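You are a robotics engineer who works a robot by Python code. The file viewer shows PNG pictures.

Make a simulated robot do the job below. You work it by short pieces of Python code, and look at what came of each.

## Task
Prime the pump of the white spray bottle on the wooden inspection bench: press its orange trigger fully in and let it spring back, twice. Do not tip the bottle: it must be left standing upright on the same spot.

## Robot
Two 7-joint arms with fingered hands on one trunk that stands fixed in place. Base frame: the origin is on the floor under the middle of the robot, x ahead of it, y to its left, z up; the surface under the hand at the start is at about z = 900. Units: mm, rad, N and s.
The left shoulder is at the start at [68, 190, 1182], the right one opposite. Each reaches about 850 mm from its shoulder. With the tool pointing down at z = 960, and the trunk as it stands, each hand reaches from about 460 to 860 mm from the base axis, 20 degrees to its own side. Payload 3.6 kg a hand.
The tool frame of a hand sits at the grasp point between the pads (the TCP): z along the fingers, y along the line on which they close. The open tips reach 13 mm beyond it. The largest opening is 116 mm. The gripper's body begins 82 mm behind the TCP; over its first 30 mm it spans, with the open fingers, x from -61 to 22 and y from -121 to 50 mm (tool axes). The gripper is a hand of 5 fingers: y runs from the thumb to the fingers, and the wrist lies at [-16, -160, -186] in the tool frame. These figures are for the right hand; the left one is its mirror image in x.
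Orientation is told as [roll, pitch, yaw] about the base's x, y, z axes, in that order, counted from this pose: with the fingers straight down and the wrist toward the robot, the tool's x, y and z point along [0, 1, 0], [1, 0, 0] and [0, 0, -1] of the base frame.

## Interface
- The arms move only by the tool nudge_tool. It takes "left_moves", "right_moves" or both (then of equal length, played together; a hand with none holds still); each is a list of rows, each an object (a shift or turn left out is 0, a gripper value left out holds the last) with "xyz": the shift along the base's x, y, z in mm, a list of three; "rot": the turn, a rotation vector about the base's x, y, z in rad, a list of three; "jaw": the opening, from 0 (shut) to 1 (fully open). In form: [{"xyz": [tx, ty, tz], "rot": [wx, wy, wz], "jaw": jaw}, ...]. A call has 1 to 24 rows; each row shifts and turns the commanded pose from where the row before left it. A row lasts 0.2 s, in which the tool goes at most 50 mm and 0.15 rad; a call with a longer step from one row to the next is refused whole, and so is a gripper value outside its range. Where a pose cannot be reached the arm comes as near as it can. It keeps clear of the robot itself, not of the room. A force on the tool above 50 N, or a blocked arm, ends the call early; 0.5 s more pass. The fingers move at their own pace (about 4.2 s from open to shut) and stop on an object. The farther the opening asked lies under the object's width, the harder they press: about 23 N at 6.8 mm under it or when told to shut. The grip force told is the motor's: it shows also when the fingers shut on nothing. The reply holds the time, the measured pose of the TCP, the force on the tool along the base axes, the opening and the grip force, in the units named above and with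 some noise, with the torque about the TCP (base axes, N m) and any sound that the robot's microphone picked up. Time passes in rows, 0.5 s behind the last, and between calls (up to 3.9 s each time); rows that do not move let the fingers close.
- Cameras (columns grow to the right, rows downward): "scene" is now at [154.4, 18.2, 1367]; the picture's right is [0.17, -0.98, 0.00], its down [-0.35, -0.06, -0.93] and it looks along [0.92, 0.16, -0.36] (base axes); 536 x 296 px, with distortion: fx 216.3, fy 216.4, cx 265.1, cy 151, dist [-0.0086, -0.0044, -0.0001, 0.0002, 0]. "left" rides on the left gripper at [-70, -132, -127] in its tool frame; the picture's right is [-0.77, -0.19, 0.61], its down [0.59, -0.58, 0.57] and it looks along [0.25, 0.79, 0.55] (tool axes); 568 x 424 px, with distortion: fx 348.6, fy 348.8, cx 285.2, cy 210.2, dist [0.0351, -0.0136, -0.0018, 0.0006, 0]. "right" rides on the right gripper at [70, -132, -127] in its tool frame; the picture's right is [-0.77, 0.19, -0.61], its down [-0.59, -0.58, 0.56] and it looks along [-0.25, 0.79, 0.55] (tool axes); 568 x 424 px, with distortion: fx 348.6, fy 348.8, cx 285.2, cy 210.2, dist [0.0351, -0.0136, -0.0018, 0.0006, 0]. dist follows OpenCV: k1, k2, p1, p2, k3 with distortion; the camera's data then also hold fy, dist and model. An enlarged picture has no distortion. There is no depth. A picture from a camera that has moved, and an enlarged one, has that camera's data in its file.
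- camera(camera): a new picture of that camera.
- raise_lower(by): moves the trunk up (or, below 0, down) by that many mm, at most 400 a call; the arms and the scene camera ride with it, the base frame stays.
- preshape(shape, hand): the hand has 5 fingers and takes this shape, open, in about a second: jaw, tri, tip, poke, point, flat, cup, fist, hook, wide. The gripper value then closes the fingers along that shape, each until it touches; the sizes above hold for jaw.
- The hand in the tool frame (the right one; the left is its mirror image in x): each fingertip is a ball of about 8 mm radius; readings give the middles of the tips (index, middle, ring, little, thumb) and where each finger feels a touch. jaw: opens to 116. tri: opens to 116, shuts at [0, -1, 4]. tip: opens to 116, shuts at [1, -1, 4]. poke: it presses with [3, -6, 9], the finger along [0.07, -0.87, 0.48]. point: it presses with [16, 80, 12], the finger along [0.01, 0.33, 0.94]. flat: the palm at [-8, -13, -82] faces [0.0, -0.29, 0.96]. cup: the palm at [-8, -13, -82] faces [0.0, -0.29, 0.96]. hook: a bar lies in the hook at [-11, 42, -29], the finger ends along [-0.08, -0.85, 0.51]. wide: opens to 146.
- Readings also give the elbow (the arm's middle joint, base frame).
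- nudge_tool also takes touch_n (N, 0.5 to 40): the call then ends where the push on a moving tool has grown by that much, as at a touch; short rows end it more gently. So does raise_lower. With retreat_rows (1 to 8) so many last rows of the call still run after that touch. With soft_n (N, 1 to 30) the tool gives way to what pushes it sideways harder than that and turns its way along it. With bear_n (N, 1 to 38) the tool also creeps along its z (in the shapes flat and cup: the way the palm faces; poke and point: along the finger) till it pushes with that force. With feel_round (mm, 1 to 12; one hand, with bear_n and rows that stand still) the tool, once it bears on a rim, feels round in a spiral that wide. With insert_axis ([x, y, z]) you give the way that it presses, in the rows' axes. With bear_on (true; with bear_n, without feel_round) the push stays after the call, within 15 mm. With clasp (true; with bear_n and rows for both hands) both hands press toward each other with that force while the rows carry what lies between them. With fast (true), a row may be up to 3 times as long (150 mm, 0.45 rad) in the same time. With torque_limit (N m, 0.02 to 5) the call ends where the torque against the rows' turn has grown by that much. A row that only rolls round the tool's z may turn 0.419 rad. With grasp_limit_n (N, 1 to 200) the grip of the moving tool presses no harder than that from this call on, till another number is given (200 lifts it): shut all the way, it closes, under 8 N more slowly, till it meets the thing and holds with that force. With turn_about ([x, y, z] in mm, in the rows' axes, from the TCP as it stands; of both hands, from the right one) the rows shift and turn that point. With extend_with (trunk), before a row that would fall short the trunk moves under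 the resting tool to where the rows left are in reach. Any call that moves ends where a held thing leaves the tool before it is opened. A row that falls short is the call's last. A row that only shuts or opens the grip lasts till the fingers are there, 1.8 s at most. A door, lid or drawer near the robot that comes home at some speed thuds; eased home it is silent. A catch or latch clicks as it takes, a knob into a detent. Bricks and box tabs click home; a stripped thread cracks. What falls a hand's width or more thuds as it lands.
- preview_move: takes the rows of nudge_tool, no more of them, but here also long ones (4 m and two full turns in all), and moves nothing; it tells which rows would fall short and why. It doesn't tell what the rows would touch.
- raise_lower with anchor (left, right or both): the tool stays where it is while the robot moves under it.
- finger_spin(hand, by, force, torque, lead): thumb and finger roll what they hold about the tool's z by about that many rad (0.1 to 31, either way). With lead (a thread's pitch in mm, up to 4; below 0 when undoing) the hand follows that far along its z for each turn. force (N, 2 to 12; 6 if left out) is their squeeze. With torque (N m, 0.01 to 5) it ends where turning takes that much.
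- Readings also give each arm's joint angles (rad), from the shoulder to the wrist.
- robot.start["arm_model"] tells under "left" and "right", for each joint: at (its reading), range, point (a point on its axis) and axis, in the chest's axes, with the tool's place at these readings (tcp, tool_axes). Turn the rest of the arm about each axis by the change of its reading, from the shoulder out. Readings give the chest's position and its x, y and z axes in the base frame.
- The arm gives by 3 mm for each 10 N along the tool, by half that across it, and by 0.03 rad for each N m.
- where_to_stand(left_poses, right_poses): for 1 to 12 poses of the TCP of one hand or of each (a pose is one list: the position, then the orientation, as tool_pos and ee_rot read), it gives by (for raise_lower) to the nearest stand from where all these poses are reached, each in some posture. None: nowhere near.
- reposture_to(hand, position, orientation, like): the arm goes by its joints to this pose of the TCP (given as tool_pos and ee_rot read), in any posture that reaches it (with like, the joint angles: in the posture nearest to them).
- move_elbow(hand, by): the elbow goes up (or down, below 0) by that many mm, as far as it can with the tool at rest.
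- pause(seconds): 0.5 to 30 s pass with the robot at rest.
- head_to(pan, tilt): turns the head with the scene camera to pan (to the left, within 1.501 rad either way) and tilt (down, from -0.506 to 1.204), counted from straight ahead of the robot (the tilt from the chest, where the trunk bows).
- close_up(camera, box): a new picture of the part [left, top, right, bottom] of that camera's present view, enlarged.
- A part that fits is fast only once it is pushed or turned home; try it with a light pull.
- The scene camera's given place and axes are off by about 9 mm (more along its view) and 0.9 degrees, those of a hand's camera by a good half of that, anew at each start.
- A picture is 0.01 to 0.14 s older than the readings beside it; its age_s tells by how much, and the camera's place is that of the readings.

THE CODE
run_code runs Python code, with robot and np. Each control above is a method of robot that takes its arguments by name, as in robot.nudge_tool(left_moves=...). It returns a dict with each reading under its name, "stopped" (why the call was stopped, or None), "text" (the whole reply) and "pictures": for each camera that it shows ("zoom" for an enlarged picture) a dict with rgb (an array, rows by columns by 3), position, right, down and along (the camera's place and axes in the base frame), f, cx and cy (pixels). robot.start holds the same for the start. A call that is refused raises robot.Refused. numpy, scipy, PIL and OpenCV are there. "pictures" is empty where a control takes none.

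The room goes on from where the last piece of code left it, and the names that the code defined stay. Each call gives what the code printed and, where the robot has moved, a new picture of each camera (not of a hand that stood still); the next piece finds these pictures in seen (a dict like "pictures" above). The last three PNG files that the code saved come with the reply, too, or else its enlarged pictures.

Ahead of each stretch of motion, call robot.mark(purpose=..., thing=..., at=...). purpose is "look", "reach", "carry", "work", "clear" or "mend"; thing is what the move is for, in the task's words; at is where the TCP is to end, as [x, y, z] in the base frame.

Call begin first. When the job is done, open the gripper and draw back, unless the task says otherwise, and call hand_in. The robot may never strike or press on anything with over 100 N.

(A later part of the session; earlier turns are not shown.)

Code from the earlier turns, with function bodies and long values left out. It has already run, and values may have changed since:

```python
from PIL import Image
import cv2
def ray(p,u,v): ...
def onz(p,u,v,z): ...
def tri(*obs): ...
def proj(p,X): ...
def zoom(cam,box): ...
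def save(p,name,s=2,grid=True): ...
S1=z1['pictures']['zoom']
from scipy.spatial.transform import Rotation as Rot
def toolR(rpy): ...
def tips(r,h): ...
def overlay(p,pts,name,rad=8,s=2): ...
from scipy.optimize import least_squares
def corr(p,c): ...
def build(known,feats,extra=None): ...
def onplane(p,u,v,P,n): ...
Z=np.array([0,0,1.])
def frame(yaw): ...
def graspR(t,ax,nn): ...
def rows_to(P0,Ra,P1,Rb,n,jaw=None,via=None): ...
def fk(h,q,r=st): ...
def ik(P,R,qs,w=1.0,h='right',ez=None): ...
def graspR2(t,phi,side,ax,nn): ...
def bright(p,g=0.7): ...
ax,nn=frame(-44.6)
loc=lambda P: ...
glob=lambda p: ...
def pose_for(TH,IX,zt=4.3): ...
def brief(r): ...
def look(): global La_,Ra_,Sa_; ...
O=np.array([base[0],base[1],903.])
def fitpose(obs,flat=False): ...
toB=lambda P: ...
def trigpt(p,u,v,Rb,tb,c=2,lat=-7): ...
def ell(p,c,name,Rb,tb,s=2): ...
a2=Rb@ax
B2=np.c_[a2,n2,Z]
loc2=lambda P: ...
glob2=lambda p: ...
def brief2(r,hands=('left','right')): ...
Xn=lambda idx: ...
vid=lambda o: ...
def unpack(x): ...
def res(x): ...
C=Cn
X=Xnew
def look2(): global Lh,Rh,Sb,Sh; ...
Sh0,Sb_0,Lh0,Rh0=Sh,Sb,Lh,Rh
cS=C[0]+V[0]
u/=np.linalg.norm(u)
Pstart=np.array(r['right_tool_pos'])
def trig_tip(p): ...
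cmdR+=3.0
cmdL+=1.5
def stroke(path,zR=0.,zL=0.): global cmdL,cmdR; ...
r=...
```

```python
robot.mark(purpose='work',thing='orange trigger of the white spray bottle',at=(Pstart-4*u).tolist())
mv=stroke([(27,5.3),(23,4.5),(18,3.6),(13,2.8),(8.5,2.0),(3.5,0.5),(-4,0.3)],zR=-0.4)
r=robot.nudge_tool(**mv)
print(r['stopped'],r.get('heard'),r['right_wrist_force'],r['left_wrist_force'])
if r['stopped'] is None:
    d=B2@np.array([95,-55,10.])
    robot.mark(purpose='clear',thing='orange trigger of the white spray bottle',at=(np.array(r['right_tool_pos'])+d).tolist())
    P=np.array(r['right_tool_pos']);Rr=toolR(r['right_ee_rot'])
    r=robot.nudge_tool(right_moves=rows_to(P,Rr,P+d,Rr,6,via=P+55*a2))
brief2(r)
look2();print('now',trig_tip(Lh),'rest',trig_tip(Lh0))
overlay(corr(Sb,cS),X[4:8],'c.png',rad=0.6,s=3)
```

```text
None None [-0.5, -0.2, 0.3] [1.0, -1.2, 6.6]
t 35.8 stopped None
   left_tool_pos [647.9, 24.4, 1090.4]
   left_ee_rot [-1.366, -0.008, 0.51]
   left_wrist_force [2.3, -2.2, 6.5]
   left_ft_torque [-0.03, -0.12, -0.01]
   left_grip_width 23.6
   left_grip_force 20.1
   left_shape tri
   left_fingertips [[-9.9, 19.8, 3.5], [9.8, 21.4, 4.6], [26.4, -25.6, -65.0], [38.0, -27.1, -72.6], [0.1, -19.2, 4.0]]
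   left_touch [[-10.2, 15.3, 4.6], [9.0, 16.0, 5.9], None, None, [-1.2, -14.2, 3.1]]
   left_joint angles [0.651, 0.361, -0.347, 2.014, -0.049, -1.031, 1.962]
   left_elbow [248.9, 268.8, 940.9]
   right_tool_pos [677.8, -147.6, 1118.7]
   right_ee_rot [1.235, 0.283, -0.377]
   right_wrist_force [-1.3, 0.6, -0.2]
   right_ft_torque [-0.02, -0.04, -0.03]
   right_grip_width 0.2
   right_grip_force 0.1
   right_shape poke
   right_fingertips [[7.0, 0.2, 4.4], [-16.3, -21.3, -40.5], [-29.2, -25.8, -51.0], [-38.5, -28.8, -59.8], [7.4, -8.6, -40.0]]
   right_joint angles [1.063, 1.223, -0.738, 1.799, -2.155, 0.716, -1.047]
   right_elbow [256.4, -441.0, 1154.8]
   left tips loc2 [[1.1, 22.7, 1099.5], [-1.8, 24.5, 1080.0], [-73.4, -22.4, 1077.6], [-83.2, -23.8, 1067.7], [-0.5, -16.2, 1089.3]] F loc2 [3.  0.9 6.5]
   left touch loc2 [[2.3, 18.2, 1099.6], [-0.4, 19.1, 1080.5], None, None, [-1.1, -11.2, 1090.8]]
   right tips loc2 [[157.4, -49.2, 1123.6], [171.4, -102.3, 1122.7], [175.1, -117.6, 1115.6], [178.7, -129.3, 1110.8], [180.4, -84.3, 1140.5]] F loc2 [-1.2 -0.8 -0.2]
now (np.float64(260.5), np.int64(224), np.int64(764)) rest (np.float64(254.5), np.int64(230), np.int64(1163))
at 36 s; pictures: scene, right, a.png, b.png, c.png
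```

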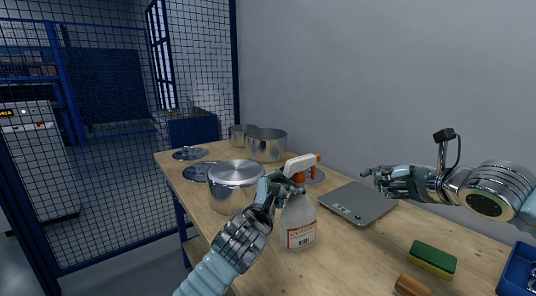

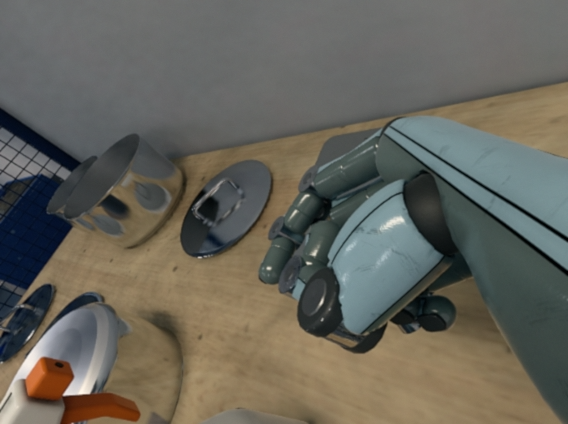

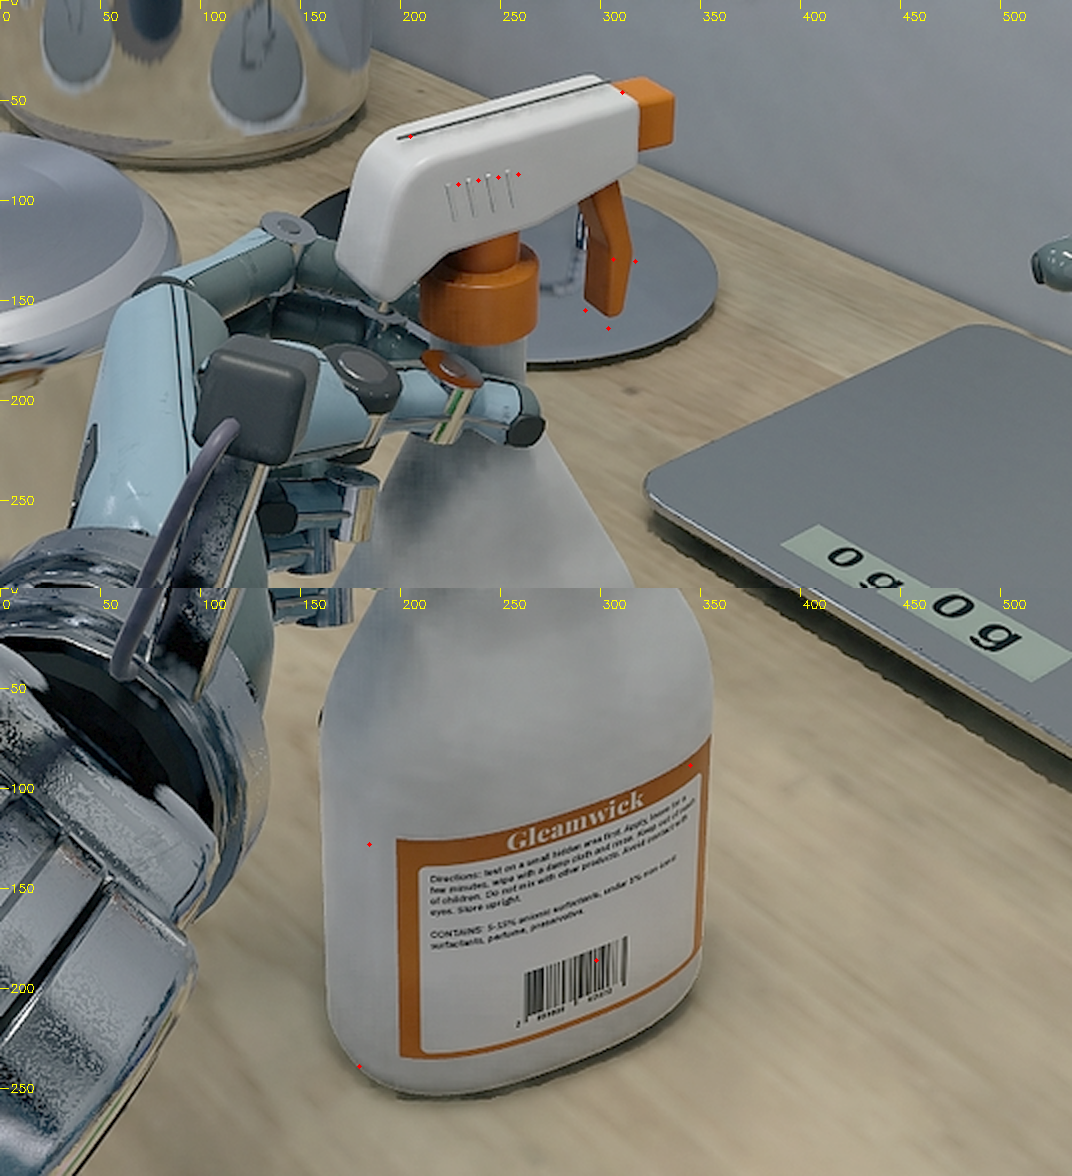

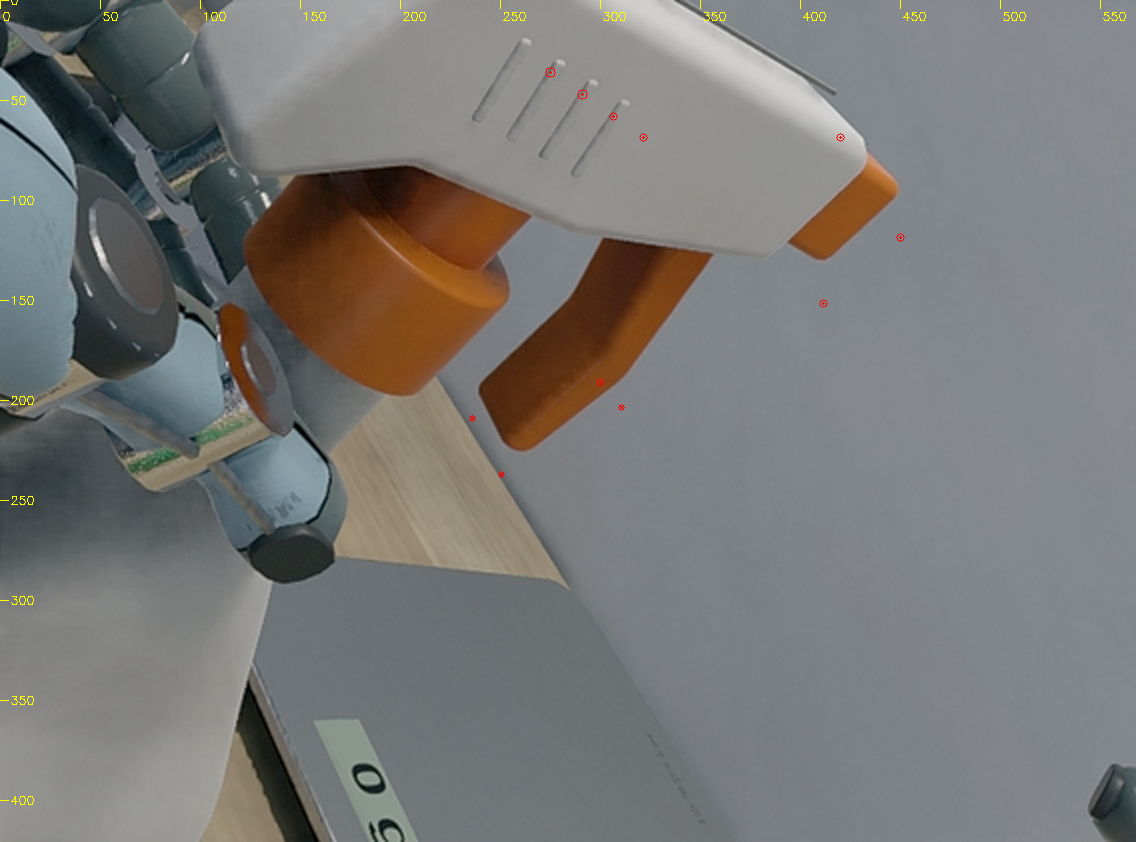

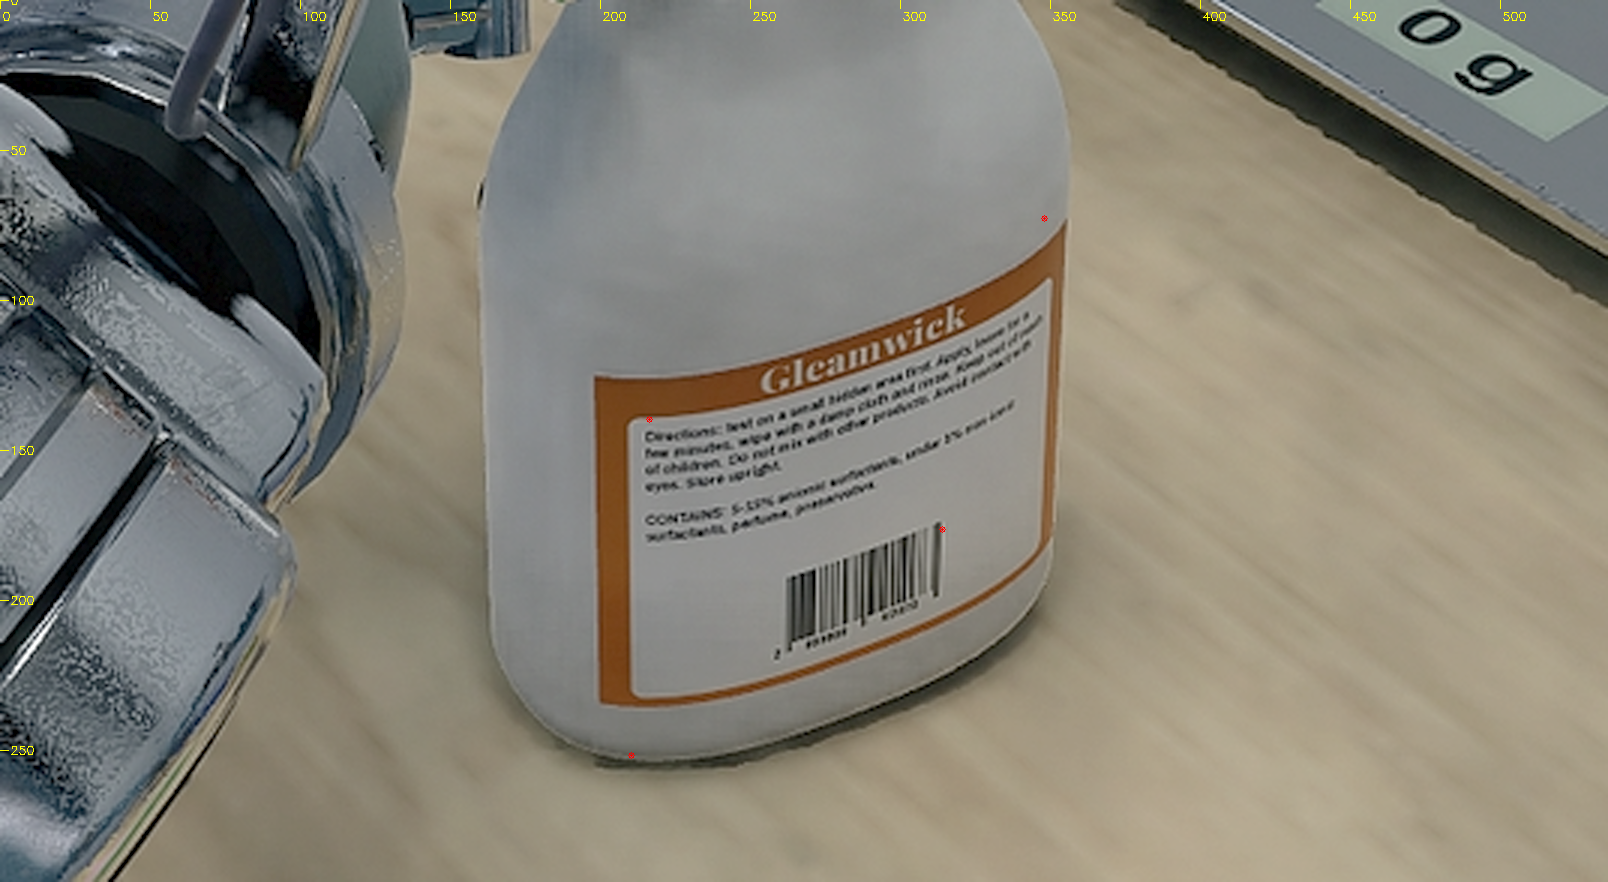

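```python
# left camera: tie it to the view taken when the grip was made (bottle pose known then)
def fit6(obs,cams,prior=None):
    def res(x):
        R=Rot.from_rotvec(x[3:]).as_matrix();out=[]
        for c,p,uu,v,i,sg in obs:
            P=R@(X[i]-O)+O+x[:3];q=corr(p,cams[c]);d=(P-q['position'])@q['along']
            out+=list((proj(q,P)[0]-[uu-.5,v-.5])*d/p['f']/sg)
        if prior:out+=list(prior(R,x[:3]))
        return np.array(out)
    s=least_squares(res,np.array([0,3,1,0.01,-0.02,-0.2]),x_scale=[1,1,1,.01,.01,.01])
    R=Rot.from_rotvec(s.x[3:]).as_matrix();a=R@ax
    c=np.array([X[8,0],X[8,1],903.]);sh=R@(c-O)+O+s.x[:3]-c
    print('base shift xyz',sh,'up loc2',(R@Z)@B2,'tilt',np.degrees(np.arccos(R[2,2])),'turn',np.degrees(np.arctan2(a[1],a[0]))+44.6,'cost',s.cost)
    return R,s.x[:3]
tt=np.linspace(0,2*np.pi,72);c_=np.array([X[8,0],X[8,1],903.])
rim=c_+np.outer(48*np.cos(tt),ax)+np.outer(26*np.sin(tt),nn)
TLn=tips(r,'left');neck=((TLn[0]+TLn[1])/2+TLn[4])/2+2*a2
def prior(R,t):
    pn=R@(np.array([X[8,0],X[8,1],1089])-O)+O+t
    return [(((rim-O)@R.T+O+t)[:,2].min()-903)/0.5]+list((pn-neck)[:2]/1.5)
obs=[(0,Sb,198,125.3,4,.4),(0,Sb,200,234,5,.4),(0,Sb,313.7,174,6,.4),(0,Sb,355.5,74,7,.4),(0,Sh,199,69.3,10,.4),(0,Sh,305.5,40.5,11,.4),(0,Sh,223.5,92.5,12,.4),(0,Sh,253.5,85.7,15,.4)]
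obs+=[(1,Lh,263,20.5,12,2.5),(1,Lh,312.5,51,15,2.5),(1,Lh,418,46.5,11,2.5),(1,Lh,449,94,20,2.5),(1,Lh,412,130,21,2.5)]
Rf,tf=fit6(obs,[cS,C[1],C[2]],prior)
rr_=(rim-O)@Rf.T+O+tf;piv=rr_[rr_[:,2].argmin()]
up=Rf@Z;axis=np.cross(up,Z);rv=axis/np.linalg.norm(axis)*np.arccos(up[2])
Pl=np.array(r['left_tool_pos']);dd=Rot.from_rotvec(rv).apply(Pl-piv)+piv-Pl
print('pivot',loc2(piv),'hand shift',dd@B2,'base after',Rot.from_rotvec(rv).apply(Rf@(c_-O)+O+tf-piv)+piv-c_)
```

```text
base shift xyz [ 6.813 -4.105  2.486] up loc2 [-0.061 -0.011  0.998] tilt 3.5335002238458135 turn -13.224145175346365 cost 8.591248453538576
pivot [-34.032   0.816 902.546] hand shift [11.34   2.039 -2.181] base after [ 6.871 -4.175 -0.454]
at 36 s; pictures: none, as the robot has not moved
```

```python
Rcor=Rf.T
Ptar=Rf.T@(Pl-O-tf)+O
print('shift',Ptar-Pl,np.degrees(Rot.from_matrix(Rcor).as_rotvec()))
Rl=toolR(r['left_ee_rot'])
# the arm now presses 6.5 N (about 2 mm of give): take that off and carry the bottle just clear
rows=[{'xyz':[0,0,2.5]}]+rows_to(Pl,Rl,Ptar+[0,0,2.0],Rcor@Rl,6)
pv=robot.preview_move(left_moves=rows+[{'xyz':(-100*(Rcor@Rl)[:,2]).tolist()}]);print(pv['text'])
if 'every row is in reach' in pv['text']:
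    robot.mark(purpose='mend',thing='white spray bottle',at=Ptar.tolist())
    r=robot.nudge_tool(left_moves=rows+[{'xyz':[0,0,-1.0]}]*2);brief2(r,('left',))
    Sh=zoom('scene',[255,145,355,210]);Sb=zoom('scene',[270,205,330,260])
    overlay(corr(Sh,cS),X[10:20],'a.png',rad=0.6,s=2);overlay(corr(Sb,cS),X[4:8],'b.png',rad=0.6,s=2)
```

```text
shift [-0.9   -5.503 -1.727] [ 2.454  2.554 13.206]
every row is in reach
left fingertips at the last pose, as now bent (base frame): [[601.0, 99.0, 1126.0], [598.0, 103.0, 1107.0], [516.0, 124.0, 1110.0], [508.0, 130.0, 1100.0], [569.0, 74.0, 1116.0]]
t 38.0 stopped None
   left_tool_pos [648.1, 18.5, 1090.6]
   left_ee_rot [-1.305, 0.002, 0.744]
   left_wrist_force [2.9, 0.7, 5.2]
   left_ft_torque [0.1, -0.15, -0.04]
   left_grip_width 23.6
   left_grip_force 20.0
   left_shape tri
   left_fingertips [[-9.9, 19.8, 3.5], [9.8, 21.4, 4.6], [26.4, -25.6, -65.0], [38.0, -27.1, -72.6], [0.1, -19.2, 4.0]]
   left_touch [[-9.4, 14.5, 4.3], [8.8, 16.0, 5.4], None, None, [0.0, -14.7, 1.4]]
   left_joint angles [0.712, 0.201, -0.421, 1.995, -0.379, -1.306, 2.026]
   left_elbow [264.4, 215.7, 937.4]
   left tips loc2 [[2.1, 20.9, 1099.2], [-2.2, 21.5, 1079.9], [-61.0, -40.7, 1082.3], [-70.8, -44.5, 1073.1], [9.0, -17.5, 1089.5]] F loc2 [0.8 2.9 5.2]
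   left touch loc2 [[4.0, 15.9, 1098.5], [0.0, 16.5, 1080.7], None, None, [5.6, -13.7, 1090.3]]
at 38 s; pictures: scene, left, a.png, b.png
```

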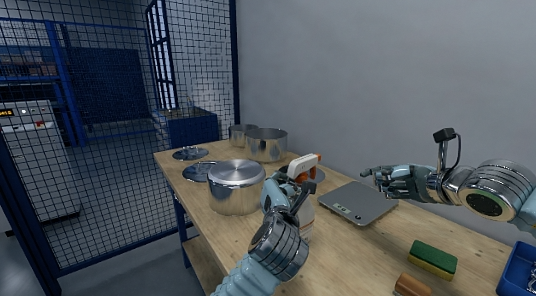

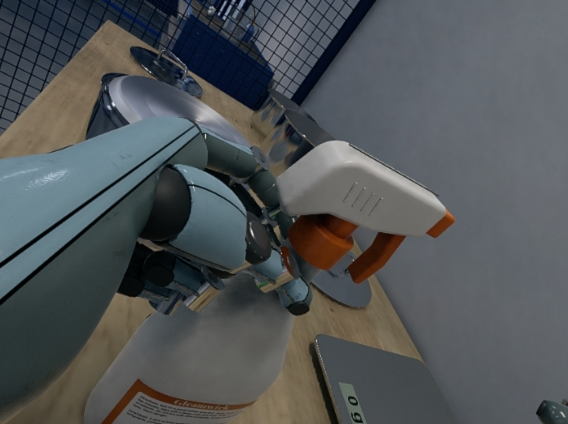

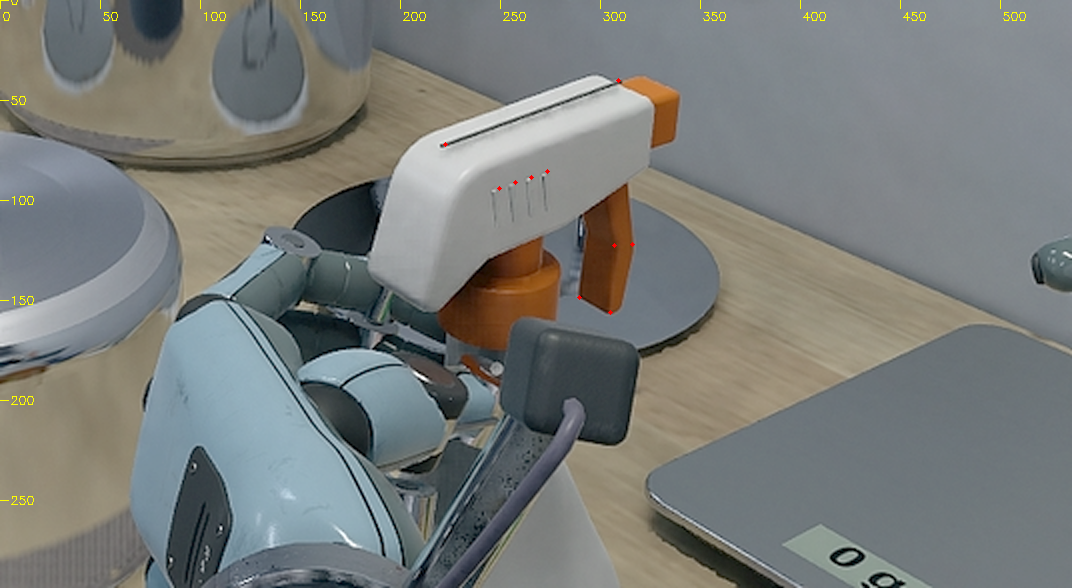

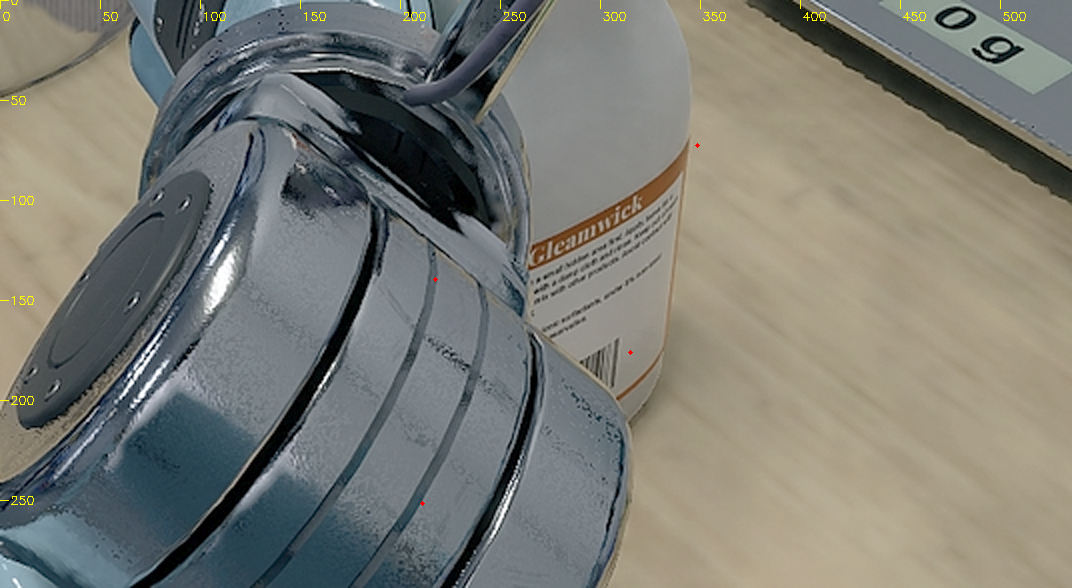

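```python
Rl=toolR(r['left_ee_rot']);Pl=np.array(r['left_tool_pos'])
Pend=Pl-125*Rl[:,2]+15*Rl[:,1]
robot.mark(purpose='clear',thing='white spray bottle',at=Pend.tolist())
rows=[{'jaw':0.5}]+rows_to(Pl,Rl,Pend,Rl,7,jaw=1.0,via=Pl-70*Rl[:,2])
pv=robot.preview_move(left_moves=rows);print(pv['text'])
if 'every row is in reach' in pv['text']:
    r=robot.nudge_tool(left_moves=rows[:1]);print(r['stopped'],r['left_grip_width'],r.get('left_touch'),r.get('heard'))
    if r['left_grip_width']>50 and not r.get('left_touch'):
        r=robot.nudge_tool(left_moves=rows[1:]);print(r['stopped'],r.get('heard'))
        robot.mark(purpose='clear',thing='orange trigger of the white spray bottle',at=list(r['right_tool_pos']))
        r=robot.preshape(shape='jaw',hand='right')
    brief2(r)
Sf=zoom('scene',[250,140,350,265])
Image.fromarray(np.vstack([cv2.resize(q['rgb'],None,fx=2,fy=2) for q in (S1,Sf)])).save('c.png')
Sh=zoom('scene',[255,145,355,210]);Sb=zoom('scene',[270,205,330,260])
overlay(corr(Sh,cS),X[10:20],'a.png',rad=0.6,s=2);overlay(corr(Sb,cS),X[4:8],'b.png',rad=0.6,s=2)
```

```text
every row is in reach
left fingertips at the last pose, as now bent (base frame): [[595.0, 127.0, 1130.0], [593.0, 130.0, 1112.0], [510.0, 152.0, 1114.0], [502.0, 158.0, 1105.0], [564.0, 102.0, 1121.0]]
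None 58.3 None None
None None
t 43.2 stopped None
   left_tool_pos [574.9, 118.0, 1121.4]
   left_ee_rot [-1.3, 0.002, 0.746]
   left_wrist_force [1.2, 0.1, 0.2]
   left_ft_torque [0.01, 0.01, -0.01]
   left_grip_width 116.1
   left_grip_force 0.1
   left_shape tri
   left_fingertips [[-10.1, 65.2, 5.4], [9.9, 65.1, 4.5], [25.2, -28.1, -51.3], [36.5, -29.3, -59.9], [0.2, -67.0, 4.6]]
   left_joint angles [0.562, 0.389, -0.218, 2.388, -0.126, -1.47, 1.89]
   left_elbow [225.1, 285.9, 926.5]
   right_tool_pos [678.3, -147.2, 1118.7]
   right_ee_rot [1.235, 0.285, -0.376]
   right_wrist_force [0.4, 0.1, -0.3]
   right_ft_torque [0.01, -0.01, 0.0]
   right_grip_width 105.0
   right_grip_force 0.1
   right_shape jaw
   right_fingertips [[12.9, 63.9, 5.7], [-15.7, 61.3, 5.8], [-31.3, 57.0, 3.0], [-46.4, 56.8, -13.1], [-0.4, -65.9, 4.0]]
   right_joint angles [1.066, 1.223, -0.738, 1.799, -2.155, 0.717, -1.047]
   right_elbow [255.2, -438.7, 1156.9]
   left tips loc2 [[-129.1, 50.5, 1129.6], [-135.2, 48.9, 1110.5], [-169.8, -55.1, 1110.9], [-180.6, -58.9, 1102.3], [-101.9, -78.9, 1120.1]] F loc2 [0.5 1.1 0.2]
   right tips loc2 [[203.9, -6.6, 1110.6], [201.9, -20.2, 1085.4], [200.6, -31.3, 1073.4], [211.2, -48.7, 1064.8], [108.4, -92.0, 1135.6]] F loc2 [ 0.1  0.4 -0.3]
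at 44 s; pictures: scene, right, left, c.png, a.png, b.png
```

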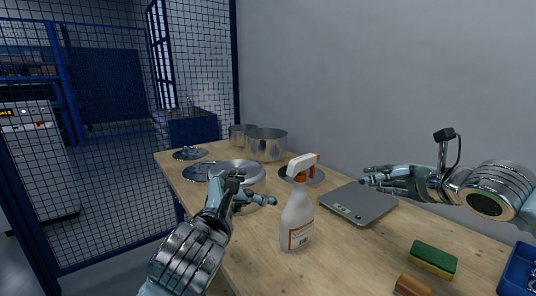

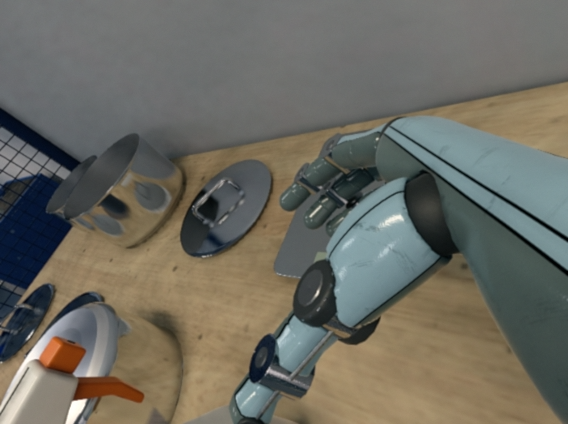

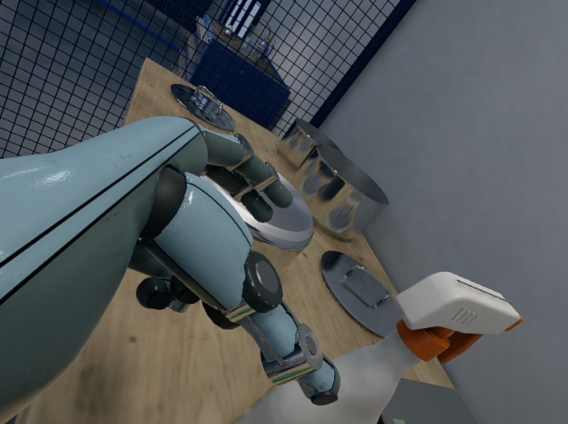

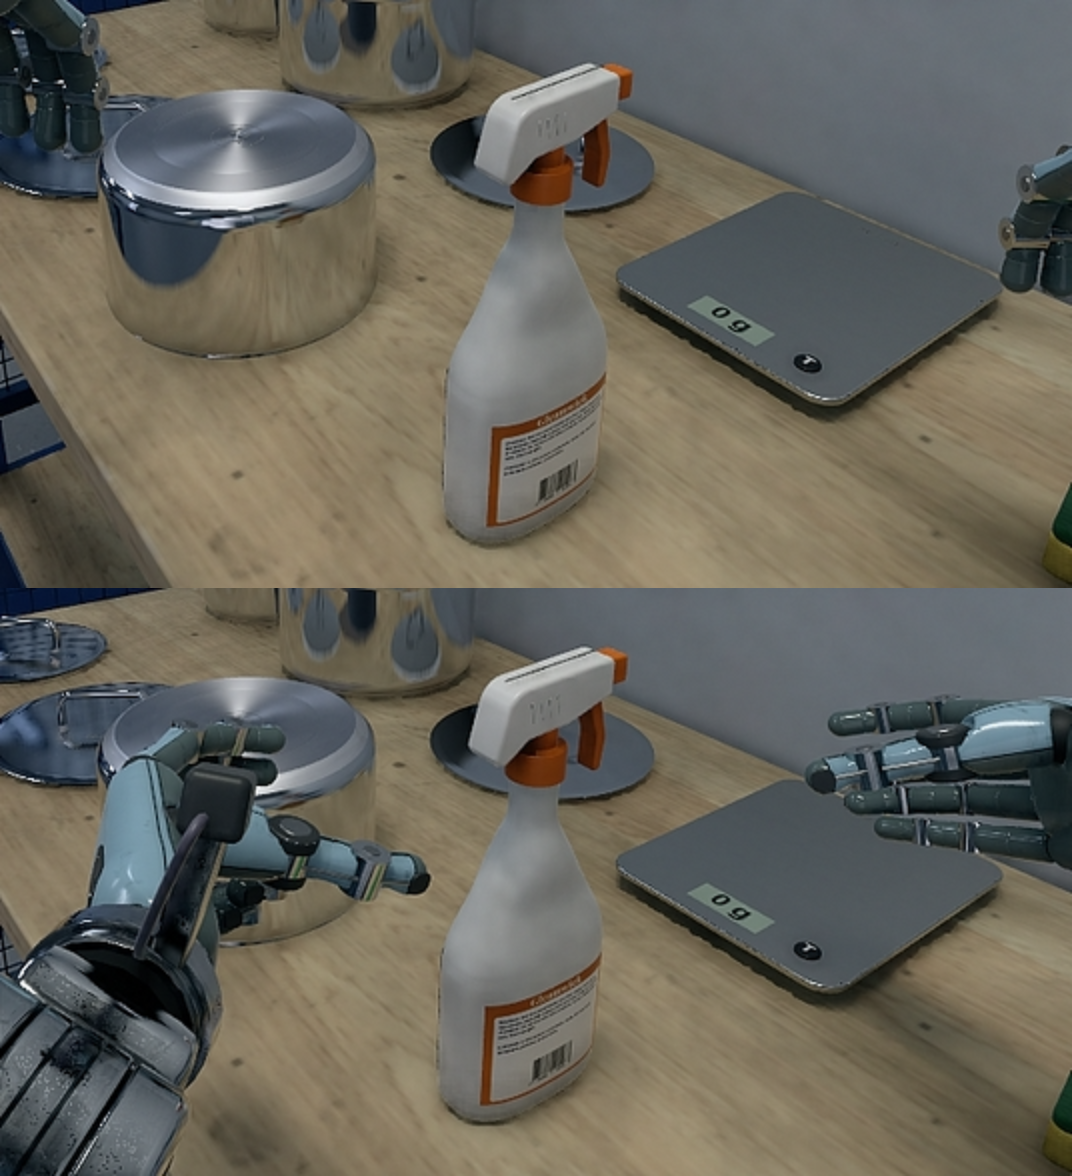

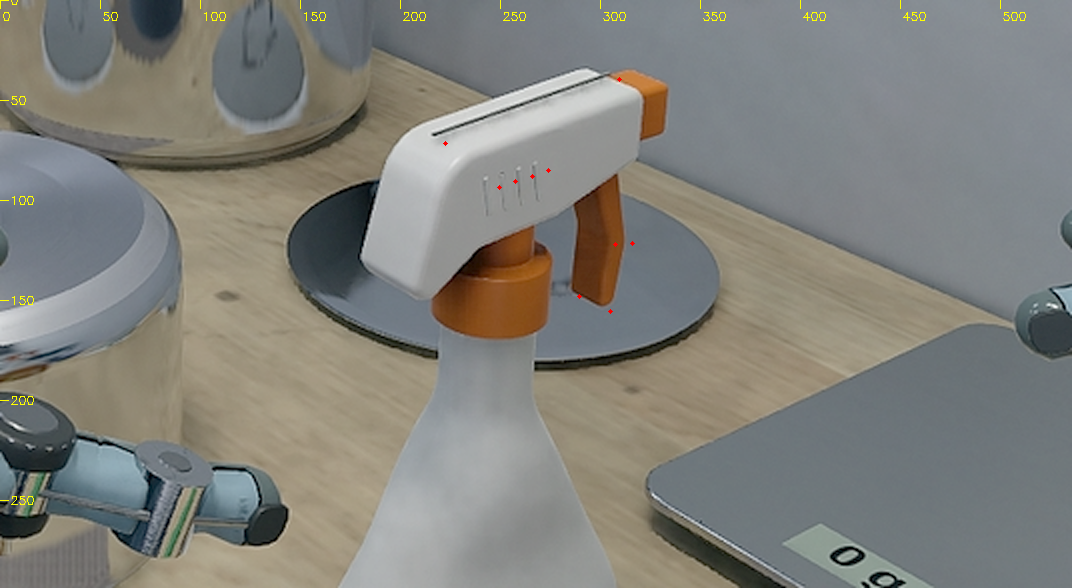

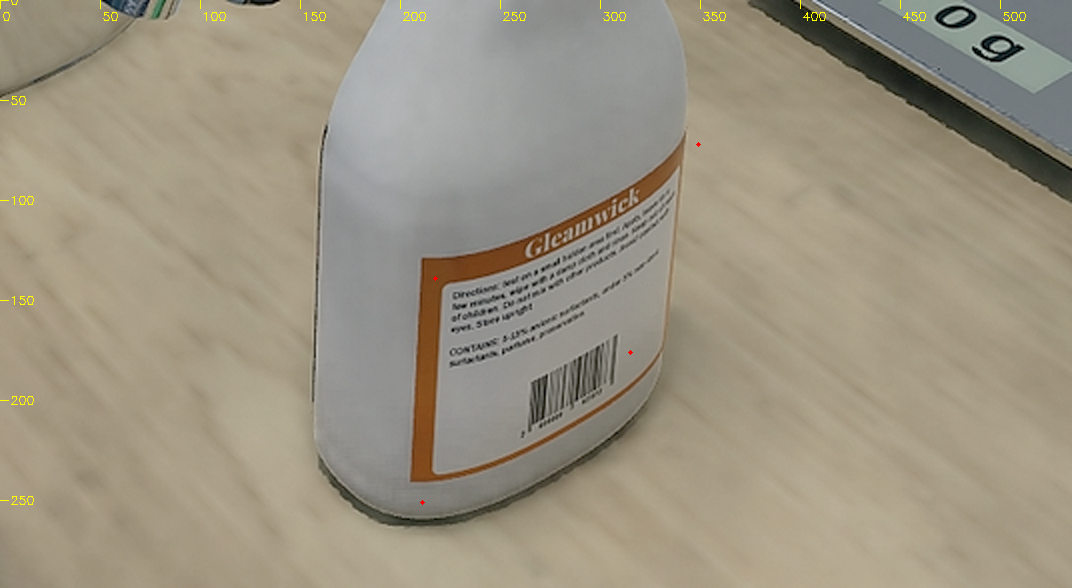

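```python
obs=[(0,Sb,211,129,4,.4),(0,Sb,205.3,240.5,5,.4),(0,Sb,308.5,167,6,.4),(0,Sb,342,67,7,.4),(0,Sh,216.5,67.3,10,.4),(0,Sh,304.5,36.5,11,.4)]
_=fit6(obs,[cS,C[1],C[2]],lambda R,t:[t[2]/0.1,R[0,2]/0.001,R[1,2]/0.001])
```

```text
base shift xyz [ 5.936  3.161 -0.027] up loc2 [ 0. -0.  1.] tilt 0.0123872291185988 turn -0.8093318984086224 cost 4.8138696738588855
at 44 s; pictures: none, as the robot has not moved
```

Request:
hand_in()

```text
Handed in.
```

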